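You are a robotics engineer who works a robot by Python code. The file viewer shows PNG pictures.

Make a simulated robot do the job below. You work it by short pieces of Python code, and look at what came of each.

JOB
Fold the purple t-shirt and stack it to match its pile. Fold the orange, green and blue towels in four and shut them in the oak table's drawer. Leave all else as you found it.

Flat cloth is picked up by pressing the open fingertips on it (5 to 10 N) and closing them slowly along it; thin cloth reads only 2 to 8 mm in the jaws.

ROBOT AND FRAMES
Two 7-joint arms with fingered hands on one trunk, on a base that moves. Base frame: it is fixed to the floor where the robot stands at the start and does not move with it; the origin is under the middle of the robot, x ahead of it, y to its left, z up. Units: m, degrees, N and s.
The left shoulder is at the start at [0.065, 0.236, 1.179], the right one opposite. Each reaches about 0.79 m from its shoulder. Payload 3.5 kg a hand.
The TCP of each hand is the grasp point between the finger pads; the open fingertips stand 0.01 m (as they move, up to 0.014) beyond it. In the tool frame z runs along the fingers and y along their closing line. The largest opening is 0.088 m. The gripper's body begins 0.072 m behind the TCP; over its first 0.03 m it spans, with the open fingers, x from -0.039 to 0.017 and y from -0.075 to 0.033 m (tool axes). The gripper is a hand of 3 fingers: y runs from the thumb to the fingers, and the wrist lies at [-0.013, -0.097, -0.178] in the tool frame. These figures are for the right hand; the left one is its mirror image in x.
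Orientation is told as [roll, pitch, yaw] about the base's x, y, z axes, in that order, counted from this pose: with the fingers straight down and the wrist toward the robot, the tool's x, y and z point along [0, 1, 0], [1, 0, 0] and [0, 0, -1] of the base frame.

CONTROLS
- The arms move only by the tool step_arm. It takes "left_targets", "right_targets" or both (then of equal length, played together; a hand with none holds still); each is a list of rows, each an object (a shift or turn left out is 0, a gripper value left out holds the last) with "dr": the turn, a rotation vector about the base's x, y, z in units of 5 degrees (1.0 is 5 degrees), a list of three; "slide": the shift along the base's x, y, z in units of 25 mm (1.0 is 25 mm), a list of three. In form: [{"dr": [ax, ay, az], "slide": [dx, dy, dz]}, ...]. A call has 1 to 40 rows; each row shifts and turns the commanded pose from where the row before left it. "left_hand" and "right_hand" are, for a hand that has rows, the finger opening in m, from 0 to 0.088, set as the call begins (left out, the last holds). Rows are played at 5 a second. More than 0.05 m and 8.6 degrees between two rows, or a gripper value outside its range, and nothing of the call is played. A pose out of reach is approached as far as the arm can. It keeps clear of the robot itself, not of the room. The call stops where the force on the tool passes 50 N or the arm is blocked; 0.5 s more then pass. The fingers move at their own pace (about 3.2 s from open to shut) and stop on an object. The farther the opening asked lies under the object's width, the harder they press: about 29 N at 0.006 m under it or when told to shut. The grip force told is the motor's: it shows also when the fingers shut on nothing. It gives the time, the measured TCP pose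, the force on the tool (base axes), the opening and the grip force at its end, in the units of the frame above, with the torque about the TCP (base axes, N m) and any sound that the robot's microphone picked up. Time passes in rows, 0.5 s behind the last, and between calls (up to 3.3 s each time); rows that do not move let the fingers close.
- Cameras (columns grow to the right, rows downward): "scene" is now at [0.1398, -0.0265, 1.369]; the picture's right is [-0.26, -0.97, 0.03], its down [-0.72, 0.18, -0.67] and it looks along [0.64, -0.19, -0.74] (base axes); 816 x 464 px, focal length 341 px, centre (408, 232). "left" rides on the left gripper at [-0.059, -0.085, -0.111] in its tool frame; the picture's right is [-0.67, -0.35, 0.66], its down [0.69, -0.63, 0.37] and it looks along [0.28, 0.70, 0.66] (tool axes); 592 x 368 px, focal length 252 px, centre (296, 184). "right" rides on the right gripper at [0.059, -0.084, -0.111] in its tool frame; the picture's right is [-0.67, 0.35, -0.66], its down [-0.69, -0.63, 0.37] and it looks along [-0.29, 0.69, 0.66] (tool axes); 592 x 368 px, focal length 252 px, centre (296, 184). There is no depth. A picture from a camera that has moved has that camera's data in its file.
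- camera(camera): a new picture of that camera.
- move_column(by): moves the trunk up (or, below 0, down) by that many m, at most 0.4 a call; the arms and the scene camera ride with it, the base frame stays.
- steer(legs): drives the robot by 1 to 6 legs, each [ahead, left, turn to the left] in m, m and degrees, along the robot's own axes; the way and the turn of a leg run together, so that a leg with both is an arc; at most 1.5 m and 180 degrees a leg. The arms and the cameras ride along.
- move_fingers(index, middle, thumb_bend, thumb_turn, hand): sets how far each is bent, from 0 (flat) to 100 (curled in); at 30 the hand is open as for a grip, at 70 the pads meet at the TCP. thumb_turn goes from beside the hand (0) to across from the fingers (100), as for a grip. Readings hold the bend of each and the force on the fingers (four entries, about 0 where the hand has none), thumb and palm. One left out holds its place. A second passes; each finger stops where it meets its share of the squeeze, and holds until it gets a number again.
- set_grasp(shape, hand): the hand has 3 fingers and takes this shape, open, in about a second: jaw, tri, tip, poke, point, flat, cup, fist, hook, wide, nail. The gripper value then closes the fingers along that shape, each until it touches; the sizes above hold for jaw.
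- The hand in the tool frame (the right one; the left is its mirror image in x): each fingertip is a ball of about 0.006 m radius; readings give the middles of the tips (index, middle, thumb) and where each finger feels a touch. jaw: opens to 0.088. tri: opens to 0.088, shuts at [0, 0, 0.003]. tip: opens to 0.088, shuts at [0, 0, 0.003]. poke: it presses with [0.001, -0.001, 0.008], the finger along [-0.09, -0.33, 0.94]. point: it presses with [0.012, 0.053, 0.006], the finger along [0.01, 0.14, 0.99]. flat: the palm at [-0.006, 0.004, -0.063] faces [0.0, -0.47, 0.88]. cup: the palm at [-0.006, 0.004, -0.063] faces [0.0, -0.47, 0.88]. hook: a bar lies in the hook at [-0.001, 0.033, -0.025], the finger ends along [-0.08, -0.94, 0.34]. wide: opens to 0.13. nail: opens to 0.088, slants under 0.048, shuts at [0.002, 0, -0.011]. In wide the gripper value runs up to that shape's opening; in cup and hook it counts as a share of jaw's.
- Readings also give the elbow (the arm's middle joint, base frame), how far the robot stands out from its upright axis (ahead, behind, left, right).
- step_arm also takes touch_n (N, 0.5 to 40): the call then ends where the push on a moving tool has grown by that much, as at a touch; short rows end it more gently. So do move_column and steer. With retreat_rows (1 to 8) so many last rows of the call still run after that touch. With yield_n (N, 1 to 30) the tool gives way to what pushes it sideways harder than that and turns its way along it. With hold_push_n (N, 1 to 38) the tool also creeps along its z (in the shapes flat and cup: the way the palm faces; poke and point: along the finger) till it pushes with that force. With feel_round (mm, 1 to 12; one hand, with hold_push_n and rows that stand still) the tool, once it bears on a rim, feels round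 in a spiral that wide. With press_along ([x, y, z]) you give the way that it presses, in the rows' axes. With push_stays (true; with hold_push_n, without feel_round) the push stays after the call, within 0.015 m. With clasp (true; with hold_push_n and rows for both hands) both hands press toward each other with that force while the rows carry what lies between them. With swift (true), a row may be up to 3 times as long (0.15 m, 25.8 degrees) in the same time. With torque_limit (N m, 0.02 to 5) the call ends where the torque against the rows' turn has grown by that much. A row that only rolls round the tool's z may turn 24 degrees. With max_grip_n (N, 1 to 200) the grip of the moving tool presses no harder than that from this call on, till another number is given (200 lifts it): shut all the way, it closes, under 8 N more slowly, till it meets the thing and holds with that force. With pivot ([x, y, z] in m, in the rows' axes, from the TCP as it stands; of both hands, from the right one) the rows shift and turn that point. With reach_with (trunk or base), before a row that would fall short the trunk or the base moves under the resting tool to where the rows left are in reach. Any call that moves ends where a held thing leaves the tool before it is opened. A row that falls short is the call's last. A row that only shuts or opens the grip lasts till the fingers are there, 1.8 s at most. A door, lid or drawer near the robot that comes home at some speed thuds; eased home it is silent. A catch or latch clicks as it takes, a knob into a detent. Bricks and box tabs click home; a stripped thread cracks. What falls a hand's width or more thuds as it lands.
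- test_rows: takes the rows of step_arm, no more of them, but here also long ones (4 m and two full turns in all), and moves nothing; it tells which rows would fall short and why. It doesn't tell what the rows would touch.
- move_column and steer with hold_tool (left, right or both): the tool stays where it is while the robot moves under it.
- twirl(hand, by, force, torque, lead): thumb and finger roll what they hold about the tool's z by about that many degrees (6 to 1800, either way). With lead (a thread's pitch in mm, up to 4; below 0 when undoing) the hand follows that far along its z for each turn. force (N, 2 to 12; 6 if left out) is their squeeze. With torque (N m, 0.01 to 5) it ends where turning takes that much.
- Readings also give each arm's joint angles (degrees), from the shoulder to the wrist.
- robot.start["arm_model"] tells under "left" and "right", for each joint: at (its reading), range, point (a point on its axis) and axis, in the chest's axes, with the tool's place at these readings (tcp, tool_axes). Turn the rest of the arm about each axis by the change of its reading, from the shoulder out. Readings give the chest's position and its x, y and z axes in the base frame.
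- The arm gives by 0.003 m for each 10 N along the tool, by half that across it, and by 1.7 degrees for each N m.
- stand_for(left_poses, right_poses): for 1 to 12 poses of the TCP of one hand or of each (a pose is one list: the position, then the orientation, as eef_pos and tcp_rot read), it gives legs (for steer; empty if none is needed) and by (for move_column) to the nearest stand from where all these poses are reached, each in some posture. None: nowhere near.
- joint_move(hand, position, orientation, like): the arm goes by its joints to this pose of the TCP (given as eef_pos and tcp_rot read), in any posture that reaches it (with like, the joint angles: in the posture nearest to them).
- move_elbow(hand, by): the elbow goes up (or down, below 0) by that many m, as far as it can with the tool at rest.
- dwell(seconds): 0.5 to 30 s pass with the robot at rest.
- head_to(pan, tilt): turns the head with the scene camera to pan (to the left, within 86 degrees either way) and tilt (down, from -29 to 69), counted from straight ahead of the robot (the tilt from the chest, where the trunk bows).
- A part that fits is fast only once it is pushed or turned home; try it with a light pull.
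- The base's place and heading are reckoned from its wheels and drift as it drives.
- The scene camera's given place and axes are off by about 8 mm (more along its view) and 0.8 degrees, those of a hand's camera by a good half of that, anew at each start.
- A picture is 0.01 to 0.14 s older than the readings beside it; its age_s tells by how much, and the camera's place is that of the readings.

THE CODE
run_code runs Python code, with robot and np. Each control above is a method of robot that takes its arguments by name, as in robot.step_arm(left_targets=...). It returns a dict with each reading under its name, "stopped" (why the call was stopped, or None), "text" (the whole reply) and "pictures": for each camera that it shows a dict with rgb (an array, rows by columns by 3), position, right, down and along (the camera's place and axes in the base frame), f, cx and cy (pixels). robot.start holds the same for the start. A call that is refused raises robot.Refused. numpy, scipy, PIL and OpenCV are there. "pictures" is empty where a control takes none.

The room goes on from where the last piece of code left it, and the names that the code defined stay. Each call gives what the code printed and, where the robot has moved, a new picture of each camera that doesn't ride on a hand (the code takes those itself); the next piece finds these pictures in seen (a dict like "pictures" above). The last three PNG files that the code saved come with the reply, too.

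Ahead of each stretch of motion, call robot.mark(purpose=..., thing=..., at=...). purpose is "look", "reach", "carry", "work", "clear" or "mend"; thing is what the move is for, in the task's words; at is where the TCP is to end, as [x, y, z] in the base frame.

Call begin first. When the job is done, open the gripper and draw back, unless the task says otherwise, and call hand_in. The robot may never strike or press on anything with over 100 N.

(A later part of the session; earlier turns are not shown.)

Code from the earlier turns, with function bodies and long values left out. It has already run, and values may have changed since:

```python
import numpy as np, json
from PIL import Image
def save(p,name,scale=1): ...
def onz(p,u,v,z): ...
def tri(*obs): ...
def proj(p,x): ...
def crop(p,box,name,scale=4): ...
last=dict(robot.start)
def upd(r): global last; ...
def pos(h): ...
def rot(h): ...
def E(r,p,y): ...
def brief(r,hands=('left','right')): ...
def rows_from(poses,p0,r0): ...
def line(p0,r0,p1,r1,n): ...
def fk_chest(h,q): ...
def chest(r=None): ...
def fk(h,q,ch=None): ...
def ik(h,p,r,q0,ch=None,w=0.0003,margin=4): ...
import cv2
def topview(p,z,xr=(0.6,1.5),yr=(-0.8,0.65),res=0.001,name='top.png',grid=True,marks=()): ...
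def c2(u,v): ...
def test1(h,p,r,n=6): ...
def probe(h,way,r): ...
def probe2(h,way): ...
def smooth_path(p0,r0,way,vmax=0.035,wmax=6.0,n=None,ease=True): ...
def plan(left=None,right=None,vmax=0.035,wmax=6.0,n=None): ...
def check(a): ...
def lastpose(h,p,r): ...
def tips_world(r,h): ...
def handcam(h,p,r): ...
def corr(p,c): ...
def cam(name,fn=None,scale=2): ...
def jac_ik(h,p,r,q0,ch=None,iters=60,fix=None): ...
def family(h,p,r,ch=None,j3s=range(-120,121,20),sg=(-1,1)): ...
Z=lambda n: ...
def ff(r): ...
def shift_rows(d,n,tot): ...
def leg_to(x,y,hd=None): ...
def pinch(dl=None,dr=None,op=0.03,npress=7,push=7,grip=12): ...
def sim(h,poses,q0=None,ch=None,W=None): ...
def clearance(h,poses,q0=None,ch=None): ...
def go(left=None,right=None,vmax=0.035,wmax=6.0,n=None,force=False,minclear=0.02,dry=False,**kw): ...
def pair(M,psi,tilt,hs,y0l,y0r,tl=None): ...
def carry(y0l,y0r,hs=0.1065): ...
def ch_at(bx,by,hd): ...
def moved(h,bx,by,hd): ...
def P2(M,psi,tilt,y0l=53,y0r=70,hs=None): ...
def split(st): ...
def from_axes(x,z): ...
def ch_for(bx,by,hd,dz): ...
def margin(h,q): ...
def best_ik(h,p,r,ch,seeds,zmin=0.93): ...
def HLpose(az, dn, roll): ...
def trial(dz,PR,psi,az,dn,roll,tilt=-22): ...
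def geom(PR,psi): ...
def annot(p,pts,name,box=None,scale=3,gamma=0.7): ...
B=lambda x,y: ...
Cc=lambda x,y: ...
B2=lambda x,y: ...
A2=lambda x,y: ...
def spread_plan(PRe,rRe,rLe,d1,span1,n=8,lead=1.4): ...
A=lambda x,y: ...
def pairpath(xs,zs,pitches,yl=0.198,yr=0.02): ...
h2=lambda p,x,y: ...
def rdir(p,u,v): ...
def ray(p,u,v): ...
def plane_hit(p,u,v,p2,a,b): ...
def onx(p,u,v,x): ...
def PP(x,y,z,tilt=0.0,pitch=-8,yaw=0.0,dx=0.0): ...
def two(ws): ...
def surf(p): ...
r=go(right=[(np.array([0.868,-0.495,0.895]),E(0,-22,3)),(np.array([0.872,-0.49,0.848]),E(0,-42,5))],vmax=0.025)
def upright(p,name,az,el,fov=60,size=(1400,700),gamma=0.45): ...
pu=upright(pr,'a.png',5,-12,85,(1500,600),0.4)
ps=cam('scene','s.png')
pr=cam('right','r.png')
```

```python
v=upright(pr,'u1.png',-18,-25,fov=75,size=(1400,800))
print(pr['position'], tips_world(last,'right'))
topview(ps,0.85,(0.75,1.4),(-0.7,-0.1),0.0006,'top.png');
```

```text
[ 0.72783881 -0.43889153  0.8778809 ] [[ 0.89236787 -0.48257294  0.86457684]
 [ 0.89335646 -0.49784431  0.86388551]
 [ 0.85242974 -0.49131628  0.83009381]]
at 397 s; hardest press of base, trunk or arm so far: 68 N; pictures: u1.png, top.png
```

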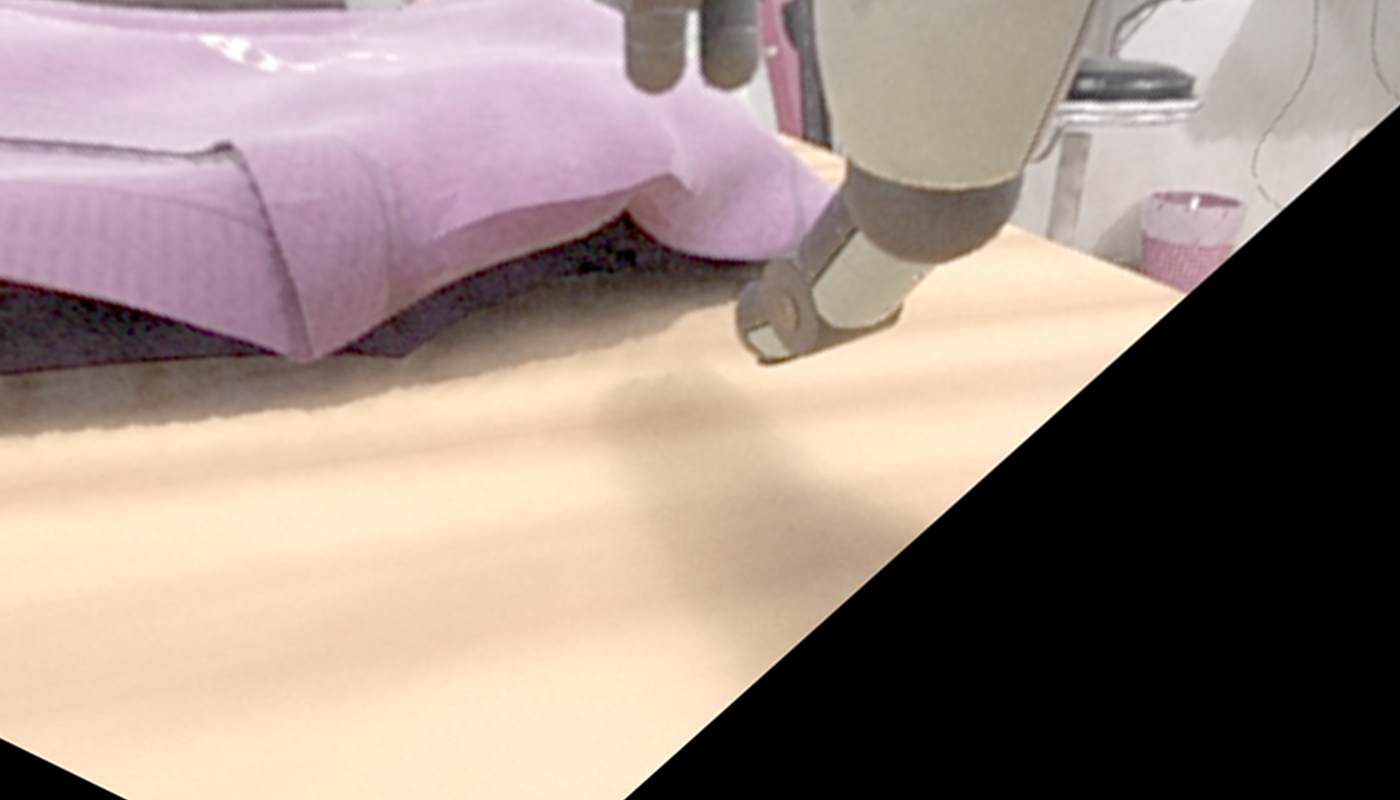

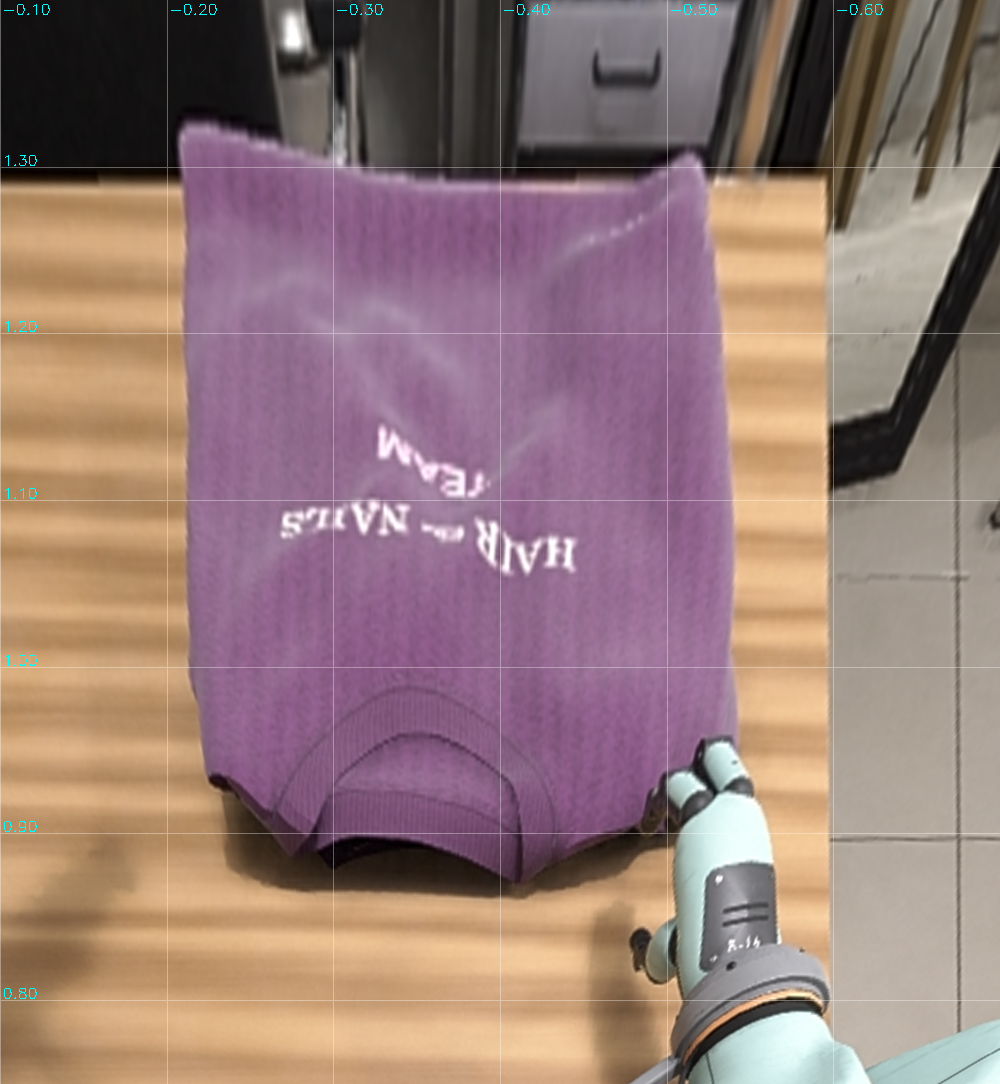

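```python
robot.mark(purpose='mend',thing='purple t-shirt',at=[0.94,-0.487,0.833])
Rg=E(0,-42,5)
way=[(np.array([0.895,-0.488,0.834]),Rg),(np.array([0.94,-0.487,0.833]),Rg)]
go(right=way,vmax=0.012,dry=True,minclear=0.0)
r=go(right=way,vmax=0.012,minclear=0.0)
pr=cam('right','r.png'); v=upright(pr,'u1.png',-18,-15,fov=75,size=(1400,800))
print(tips_world(last,'right'))
```

```text
clear right 0.046 (8, np.float64(1.0)) end q [108.  68. -96. 128.  27. -91. 137.] elbow [ 0.695 -0.777  1.008] maxerr 0.0002
rows 9 ok True
t=399.0 stopped=None base=[0.3071, -0.3556, -0.5] chest=[0.4001, -0.3578, 0.9703]
  right p=[0.9392, -0.4869, 0.8326] r=[-0.1, -41.9, 4.9] F=[-1.0, 0.3, 1.8] w=0.0396 gf=0.0 q=[107.5, 67.5, -95.2, 128.9, 28.2, -91.7, 136.2] elb=[0.693, -0.778, 1.008]
[[ 0.96030198 -0.4793751   0.84813166]
 [ 0.96127164 -0.4946486   0.84746076]
 [ 0.92029757 -0.4881215   0.81372632]]
at 399 s; hardest press of base, trunk or arm so far: 68 N; pictures: scene, r.png, u1.png
```

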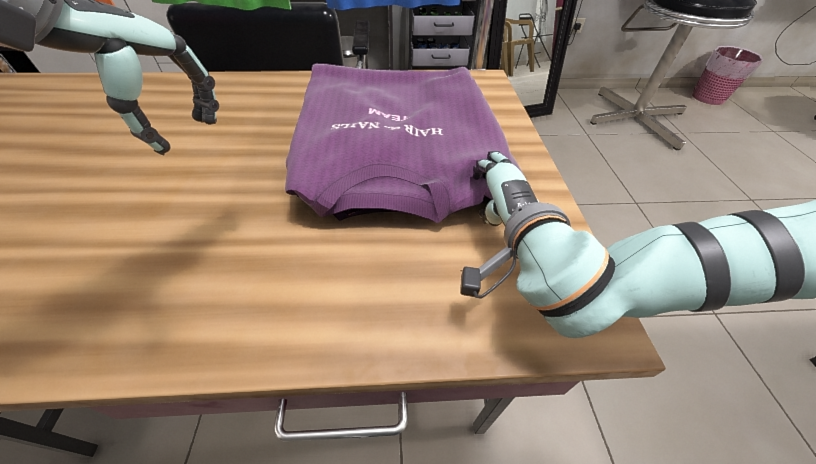

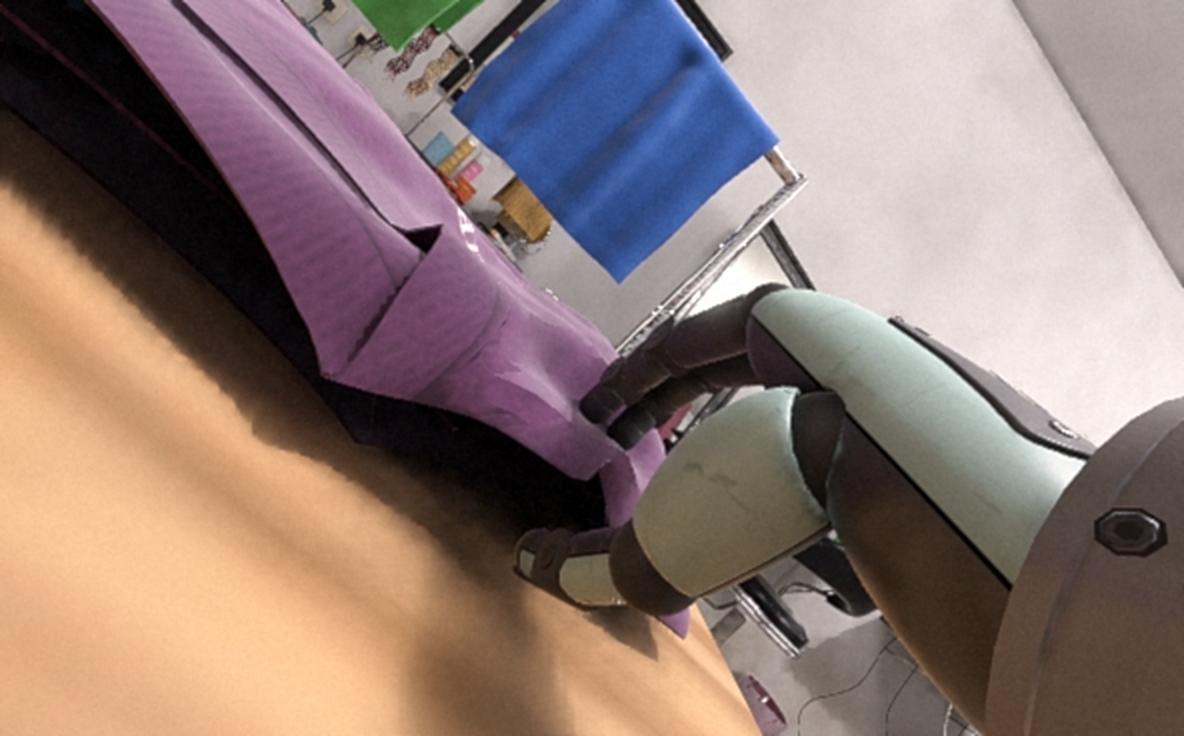

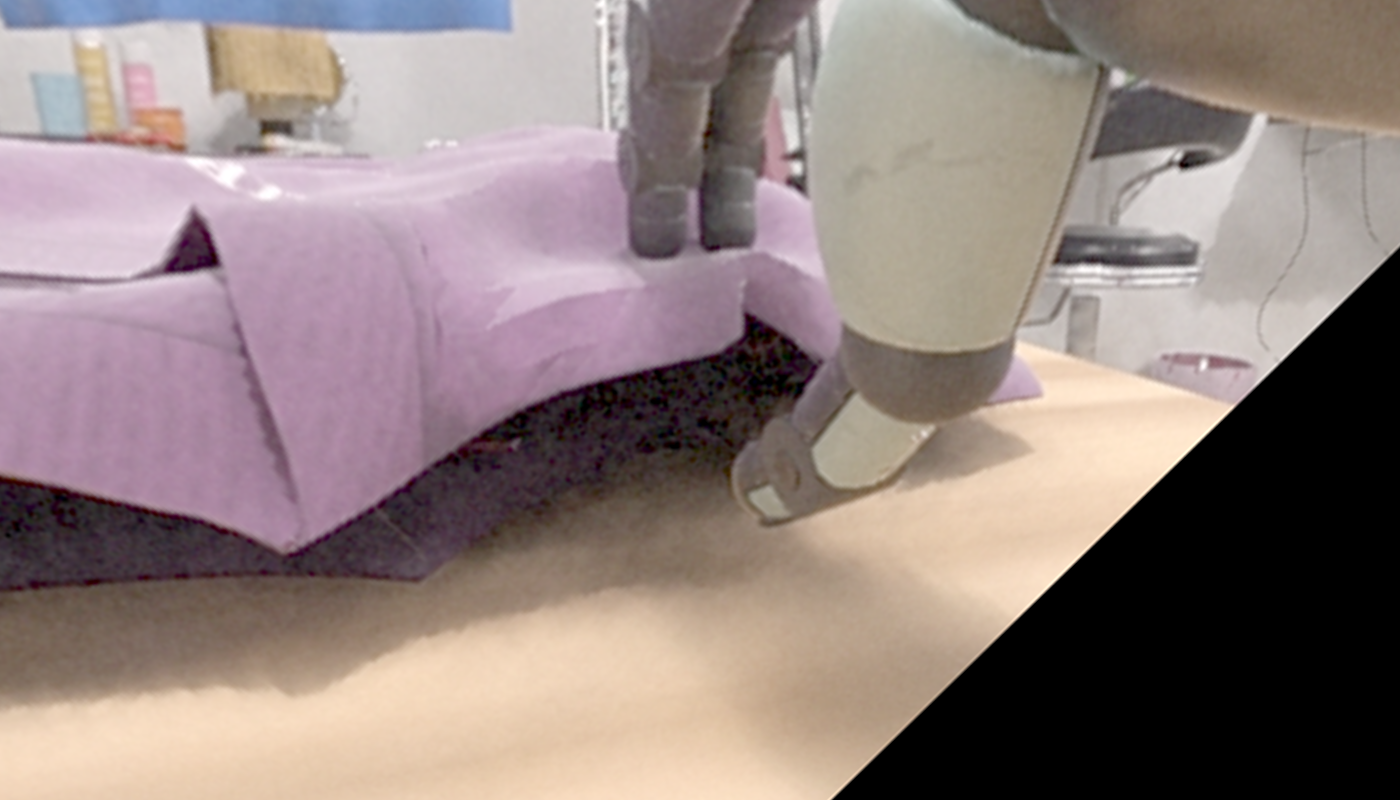

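```python
r=upd(robot.step_arm(right_targets=shift_rows(np.array([0.008,0,0.008]),7,10),right_hand=0,max_grip_n=15));brief(r,['right'])
print(r['right_fingertips'])
pr=cam('right','r.png'); v=upright(pr,'u1.png',-18,-15,fov=75,size=(1400,800))
```

```text
t=401.5 stopped=None base=[0.3071, -0.3556, -0.5] chest=[0.3991, -0.3578, 0.9704]
  right p=[0.9466, -0.4868, 0.8426] r=[-0.1, -42.2, 5.4] F=[0.4, -0.6, 3.5] w=0.0122 gf=5.0 q=[108.6, 68.0, -94.7, 127.6, 28.3, -88.9, 134.3] elb=[0.691, -0.779, 1.013]
[[0.0042, 0.0079, 0.0027], [-0.0096, 0.0067, 0.0023], [0.0004, -0.016, 0.0017]]
at 402 s; hardest press of base, trunk or arm so far: 68 N; pictures: scene, r.png, u1.png
```

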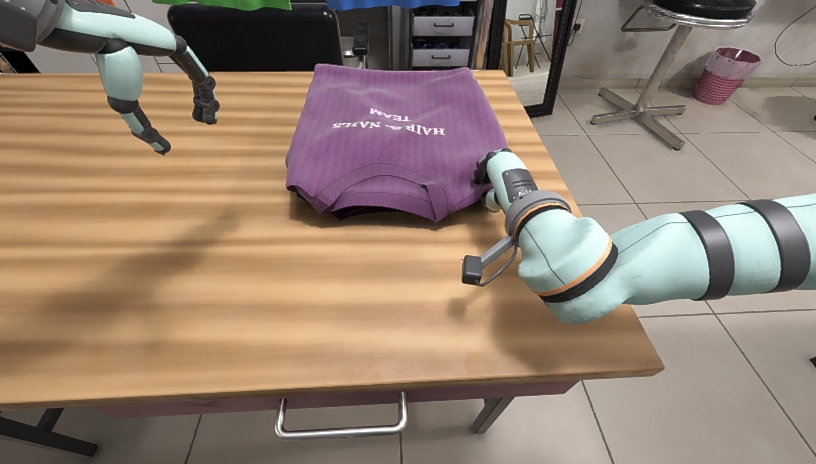

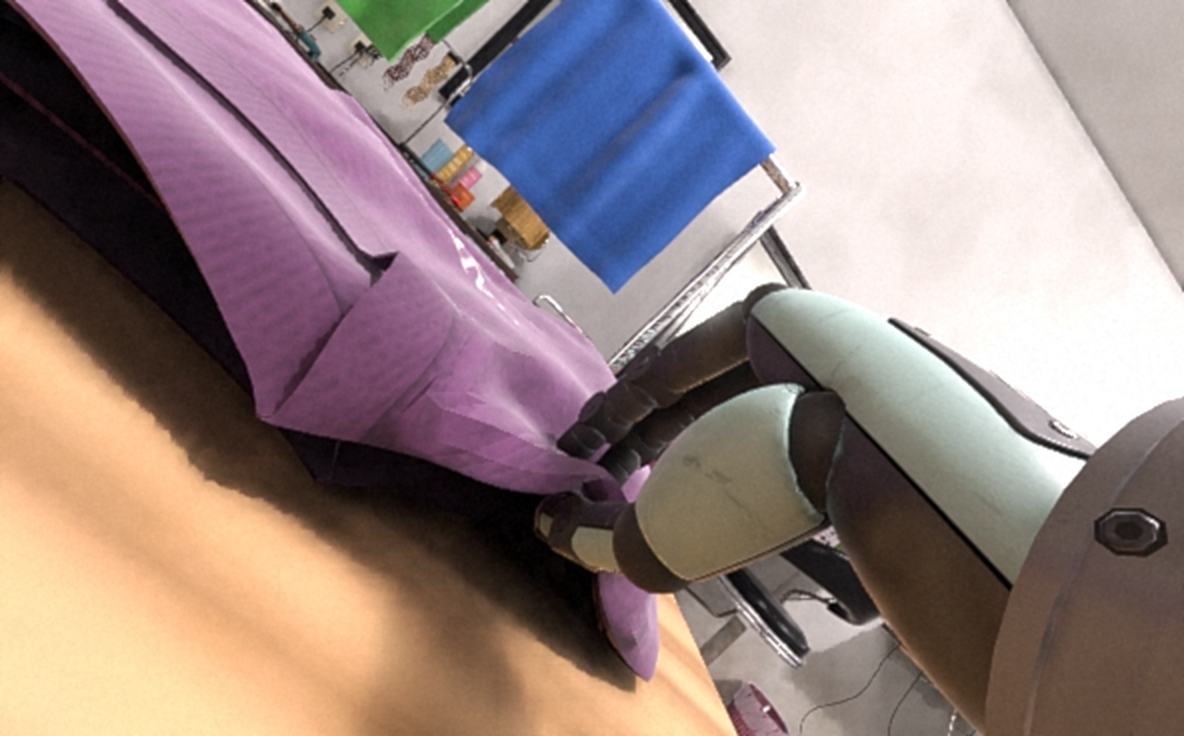

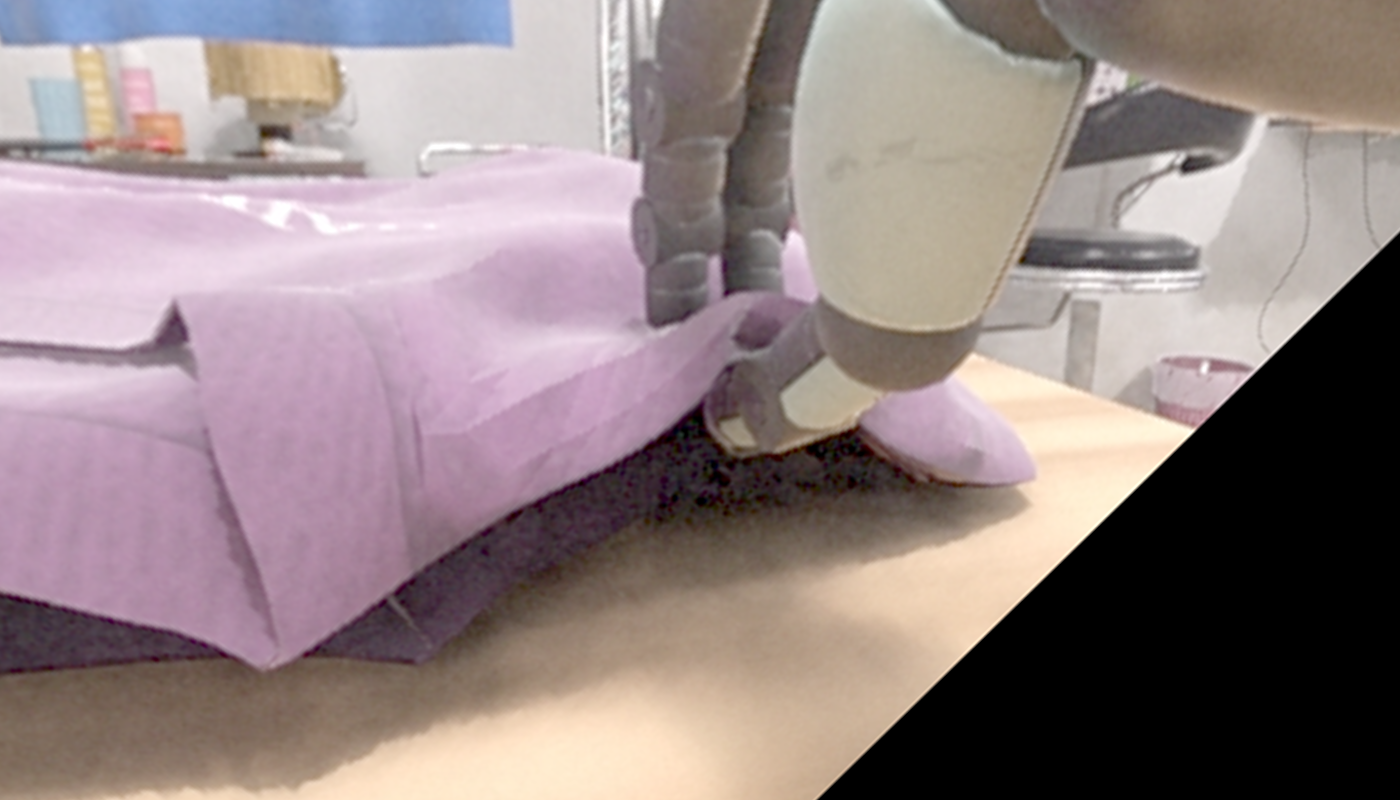

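```python
r=upd(robot.step_arm(right_targets=Z(2)));brief(r,['right']);print(r['right_fingertips'])
robot.mark(purpose='mend',thing='purple t-shirt',at=[0.975,-0.425,0.95])
way=[(np.array([0.950,-0.478,0.885]),Rg),(np.array([0.975,-0.425,0.95]),Rg)]
if r['right_finger_force']>10:
    r=go(right=way,vmax=0.014,minclear=0.0)
pr=cam('right','r.png'); v=upright(pr,'u1.png',-18,-25,fov=85,size=(1400,900)); ps=cam('scene','s.png')
```

```text
t=403.2 stopped=None base=[0.3071, -0.3556, -0.5] chest=[0.3988, -0.3579, 0.9704]
  right p=[0.9463, -0.487, 0.8438] r=[-0.1, -42.3, 5.4] F=[0.1, -0.8, 8.2] w=0.0078 gf=4.7 q=[108.7, 68.1, -94.6, 127.7, 28.3, -89.0, 134.3] elb=[0.691, -0.779, 1.013]
[[0.005, 0.0048, 0.0033], [-0.0093, 0.0055, 0.0024], [0.0005, -0.0146, 0.0015]]
at 403 s; hardest press of base, trunk or arm so far: 68 N; pictures: scene, r.png, u1.png, s.png
```

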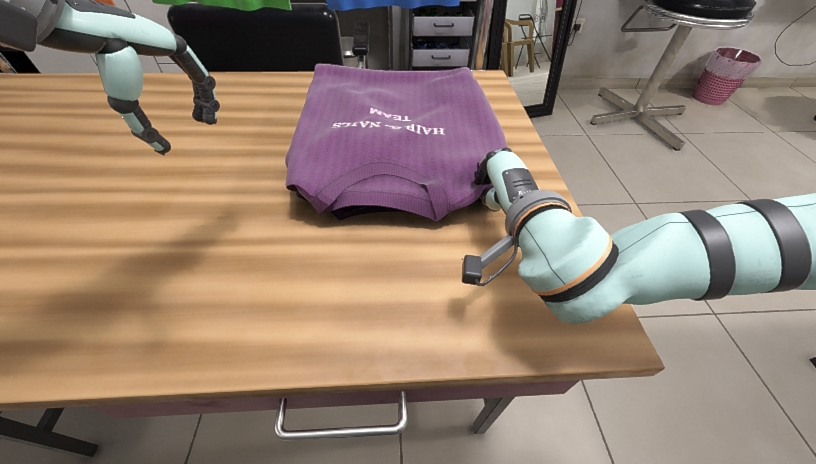

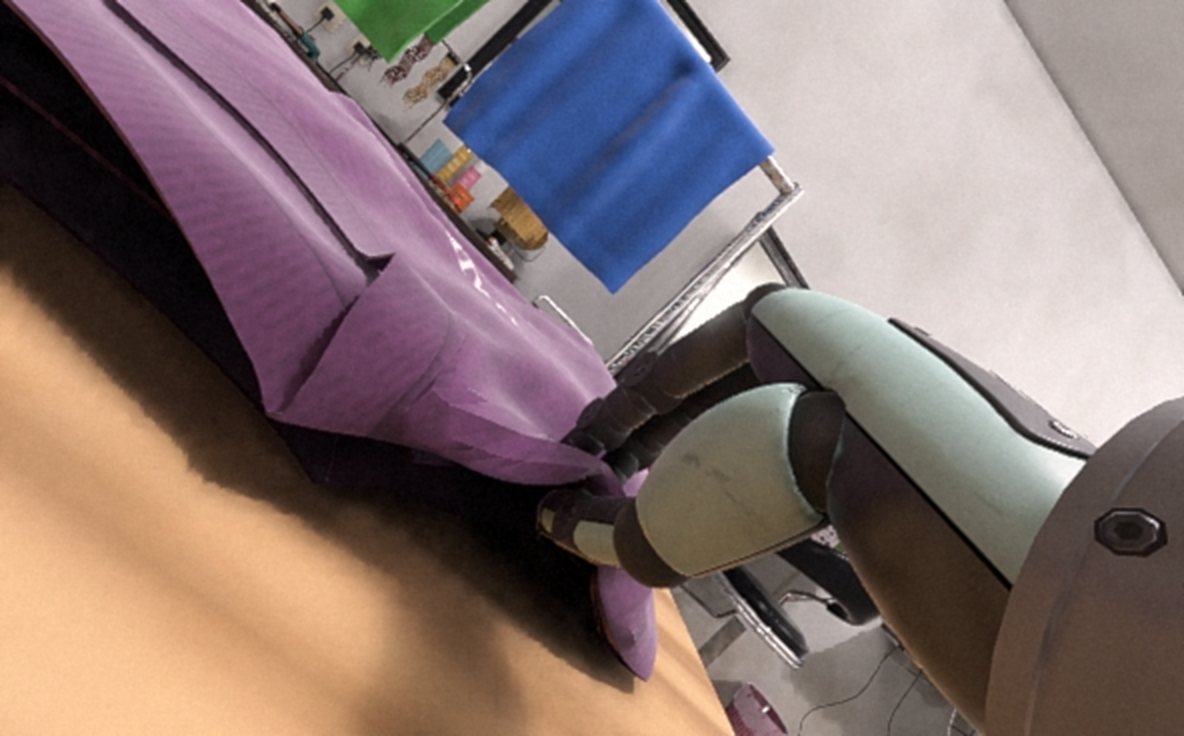

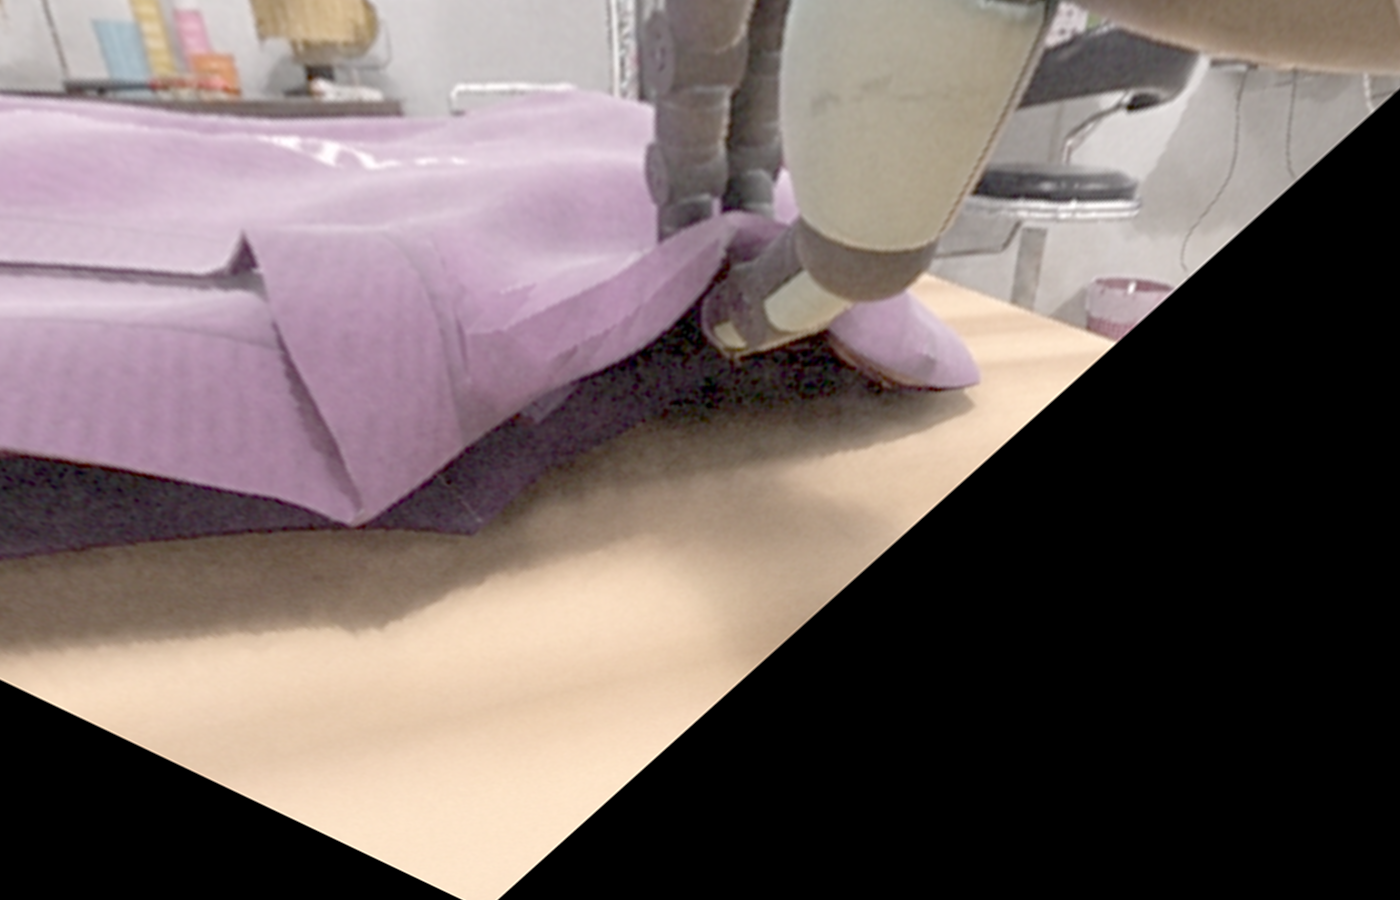

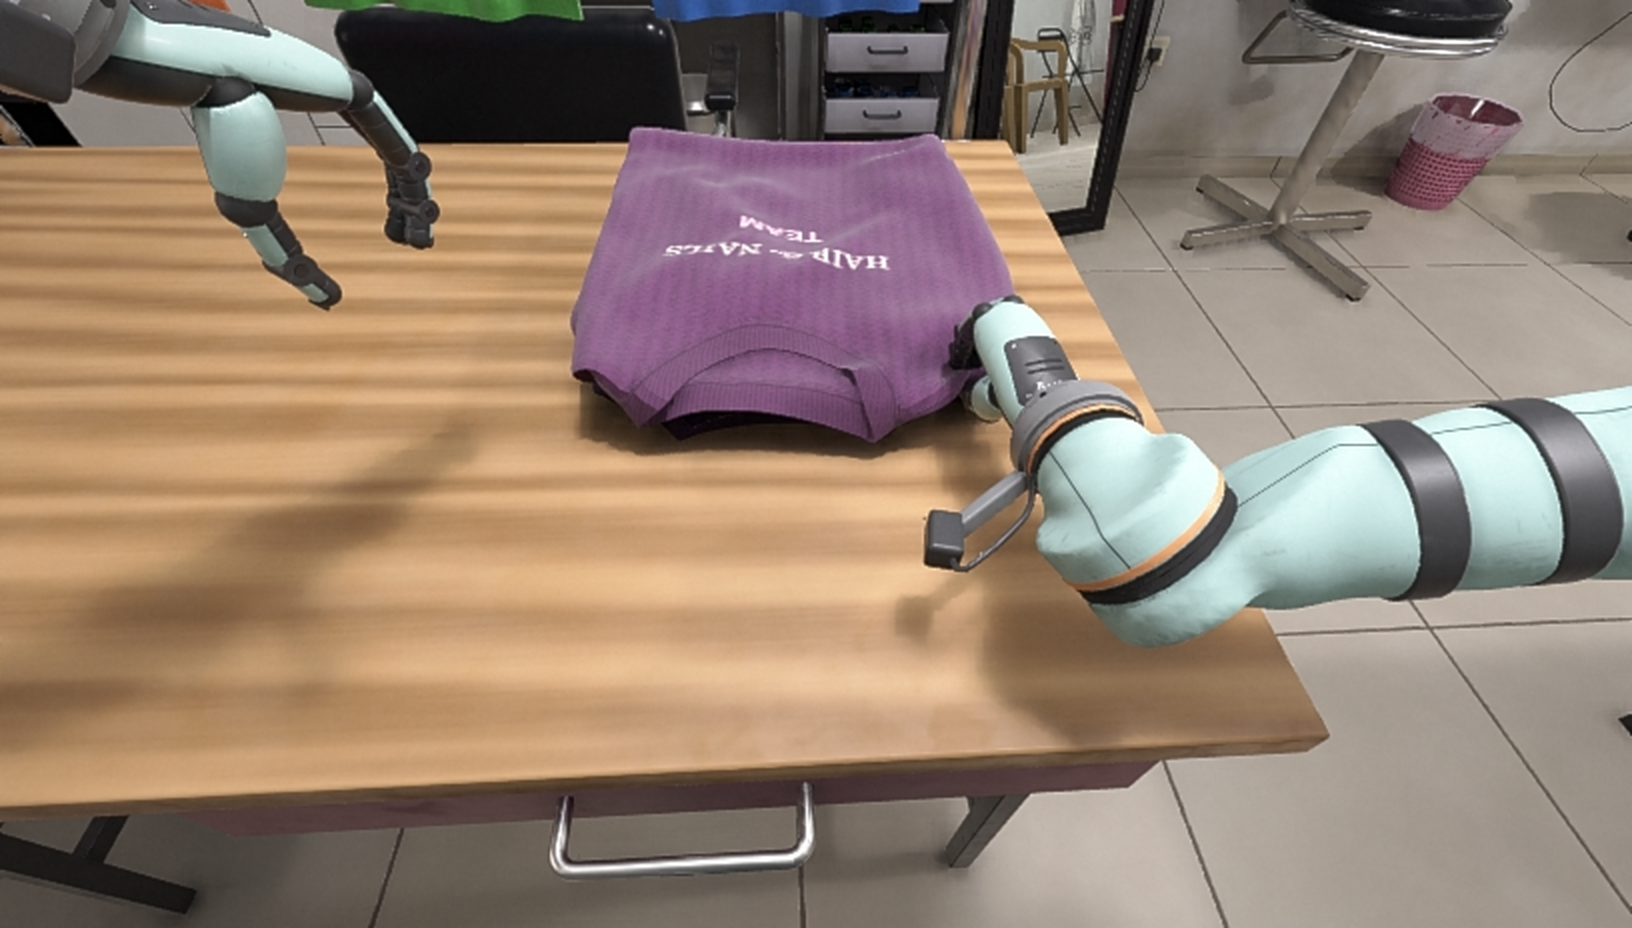

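```python
print(last['right_finger forces'], last.get('right_touch'))
r=upd(robot.step_arm(right_targets=shift_rows(np.array([-0.002,0.002,0.016]),5,6)));brief(r,['right']);print(r['right_fingertips'],r['right_finger forces'])
pr=cam('right','r.png'); v=upright(pr,'u1.png',-18,-25,fov=85,size=(1400,900))
```

```text
[0.0, 0.0, 0.0, 0.1, 1.9, 0.1] [None, None, [0.0021, -0.0111, 0.0064]]
t=404.9 stopped=None base=[0.3071, -0.3556, -0.5] chest=[0.4002, -0.3579, 0.9703]
  right p=[0.9452, -0.4846, 0.8563] r=[-0.1, -42.0, 5.4] F=[1.2, -0.5, -1.1] w=0.0019 gf=6.7 q=[111.1, 68.6, -94.5, 128.6, 31.1, -89.2, 133.7] elb=[0.689, -0.779, 1.023]
[[0.0049, 0.001, 0.0033], [-0.0087, 0.0032, 0.0028], [-0.0001, -0.0114, 0.0017]] [0.0, 0.1, 0.0, 0.0, 0.1, 0.0]
at 405 s; hardest press of base, trunk or arm so far: 68 N; pictures: scene, r.png, u1.png
```

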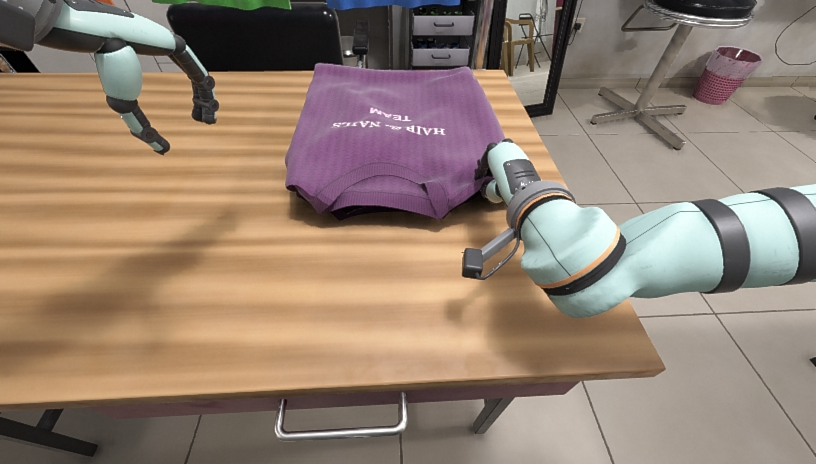

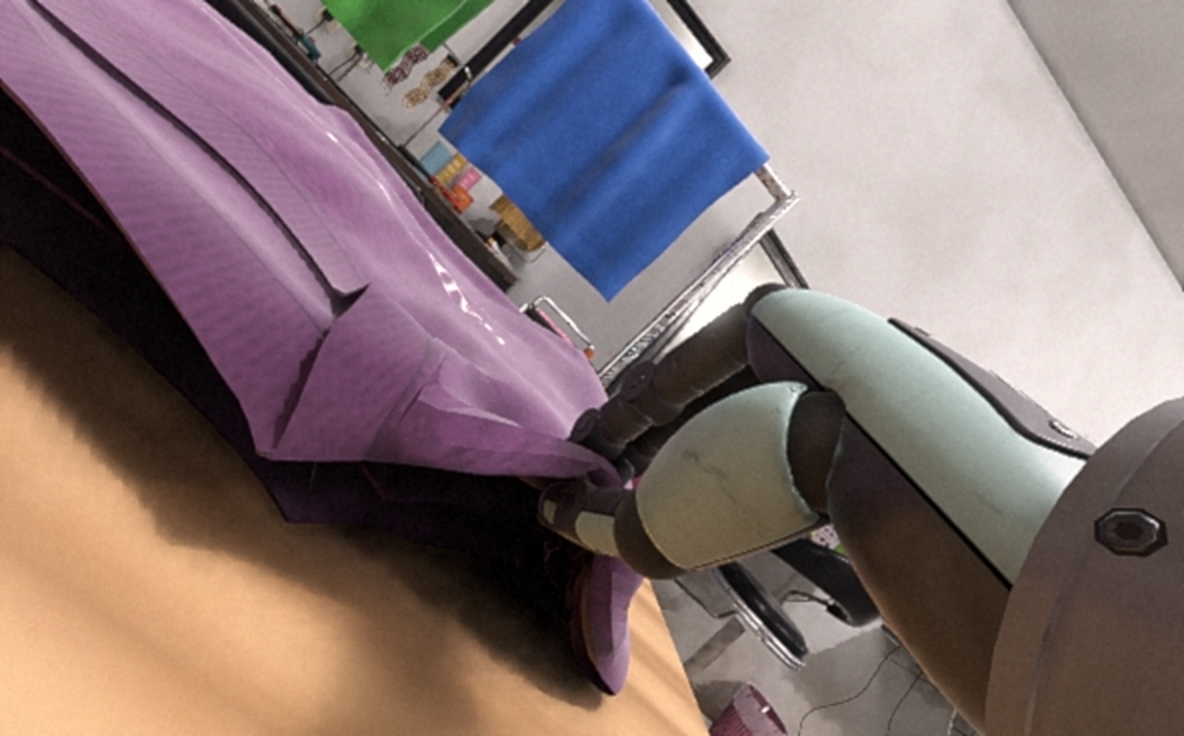

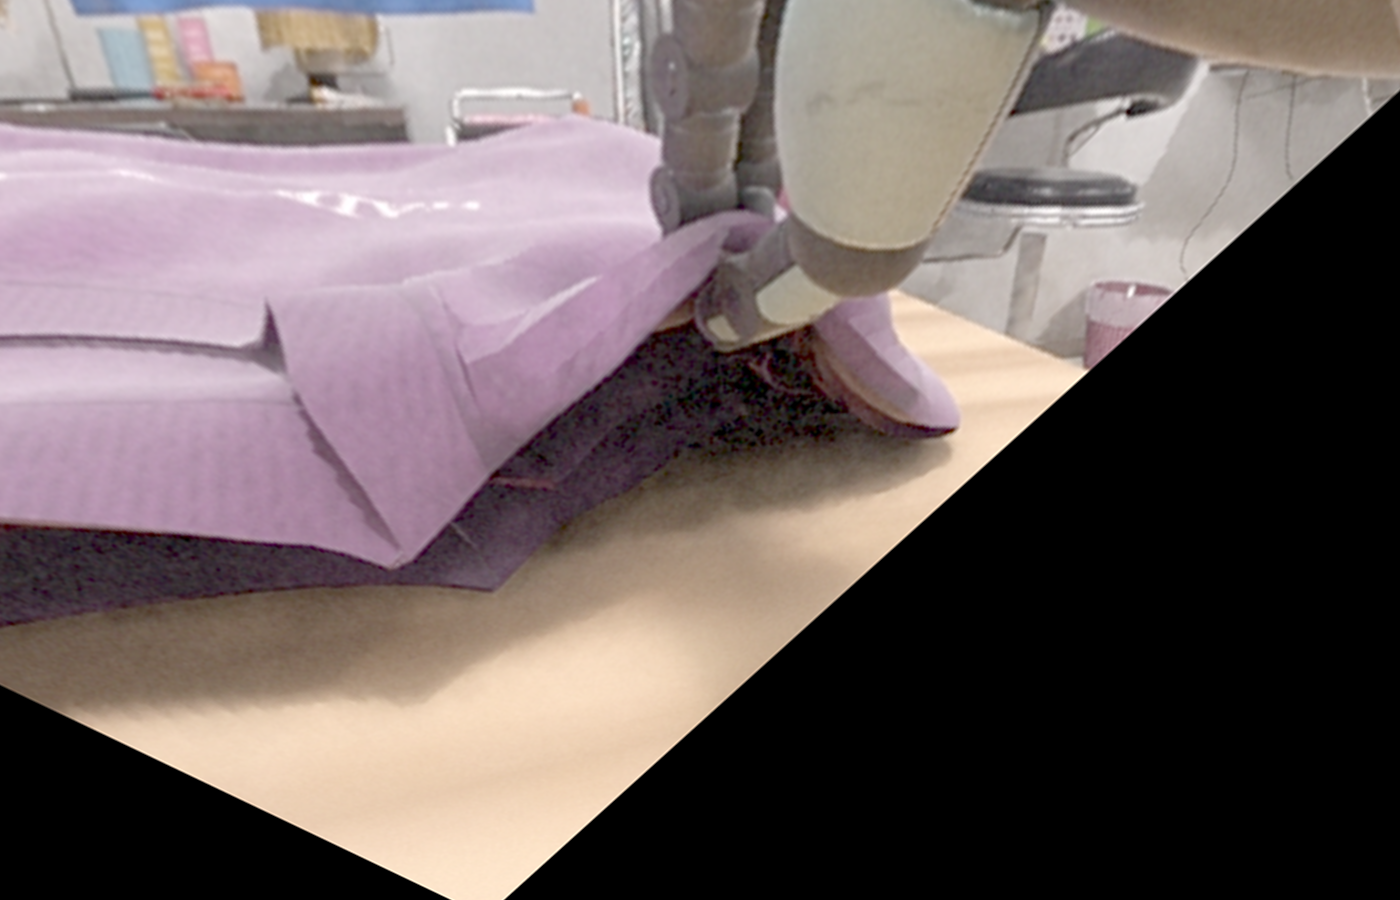

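```python
way=[(np.array([0.951,-0.472,0.895]),Rg),(np.array([0.975,-0.425,0.95]),Rg)]
r=go(right=way,vmax=0.012,minclear=0.0);print(r['right_fingertips'])
pr=cam('right','r.png'); v=upright(pr,'u1.png',-18,-30,fov=90,size=(1400,900)); ps=cam('scene','s.png')
```

```text
t=408.7 stopped=None base=[0.3071, -0.3556, -0.5] chest=[0.4001, -0.3576, 0.9706]
  right p=[0.9754, -0.4253, 0.9494] r=[-0.2, -42.0, 5.0] F=[1.9, 0.2, 0.7] w=0.0 gf=7.4 q=[123.8, 60.2, -89.1, 117.6, 48.8, -88.7, 125.3] elb=[0.709, -0.728, 1.071]
[[0.0038, 0.0008, 0.0028], [-0.0088, 0.0014, 0.0034], [-0.0001, -0.0114, 0.0017]]
at 409 s; hardest press of base, trunk or arm so far: 68 N; pictures: scene, r.png, u1.png, s.png
```

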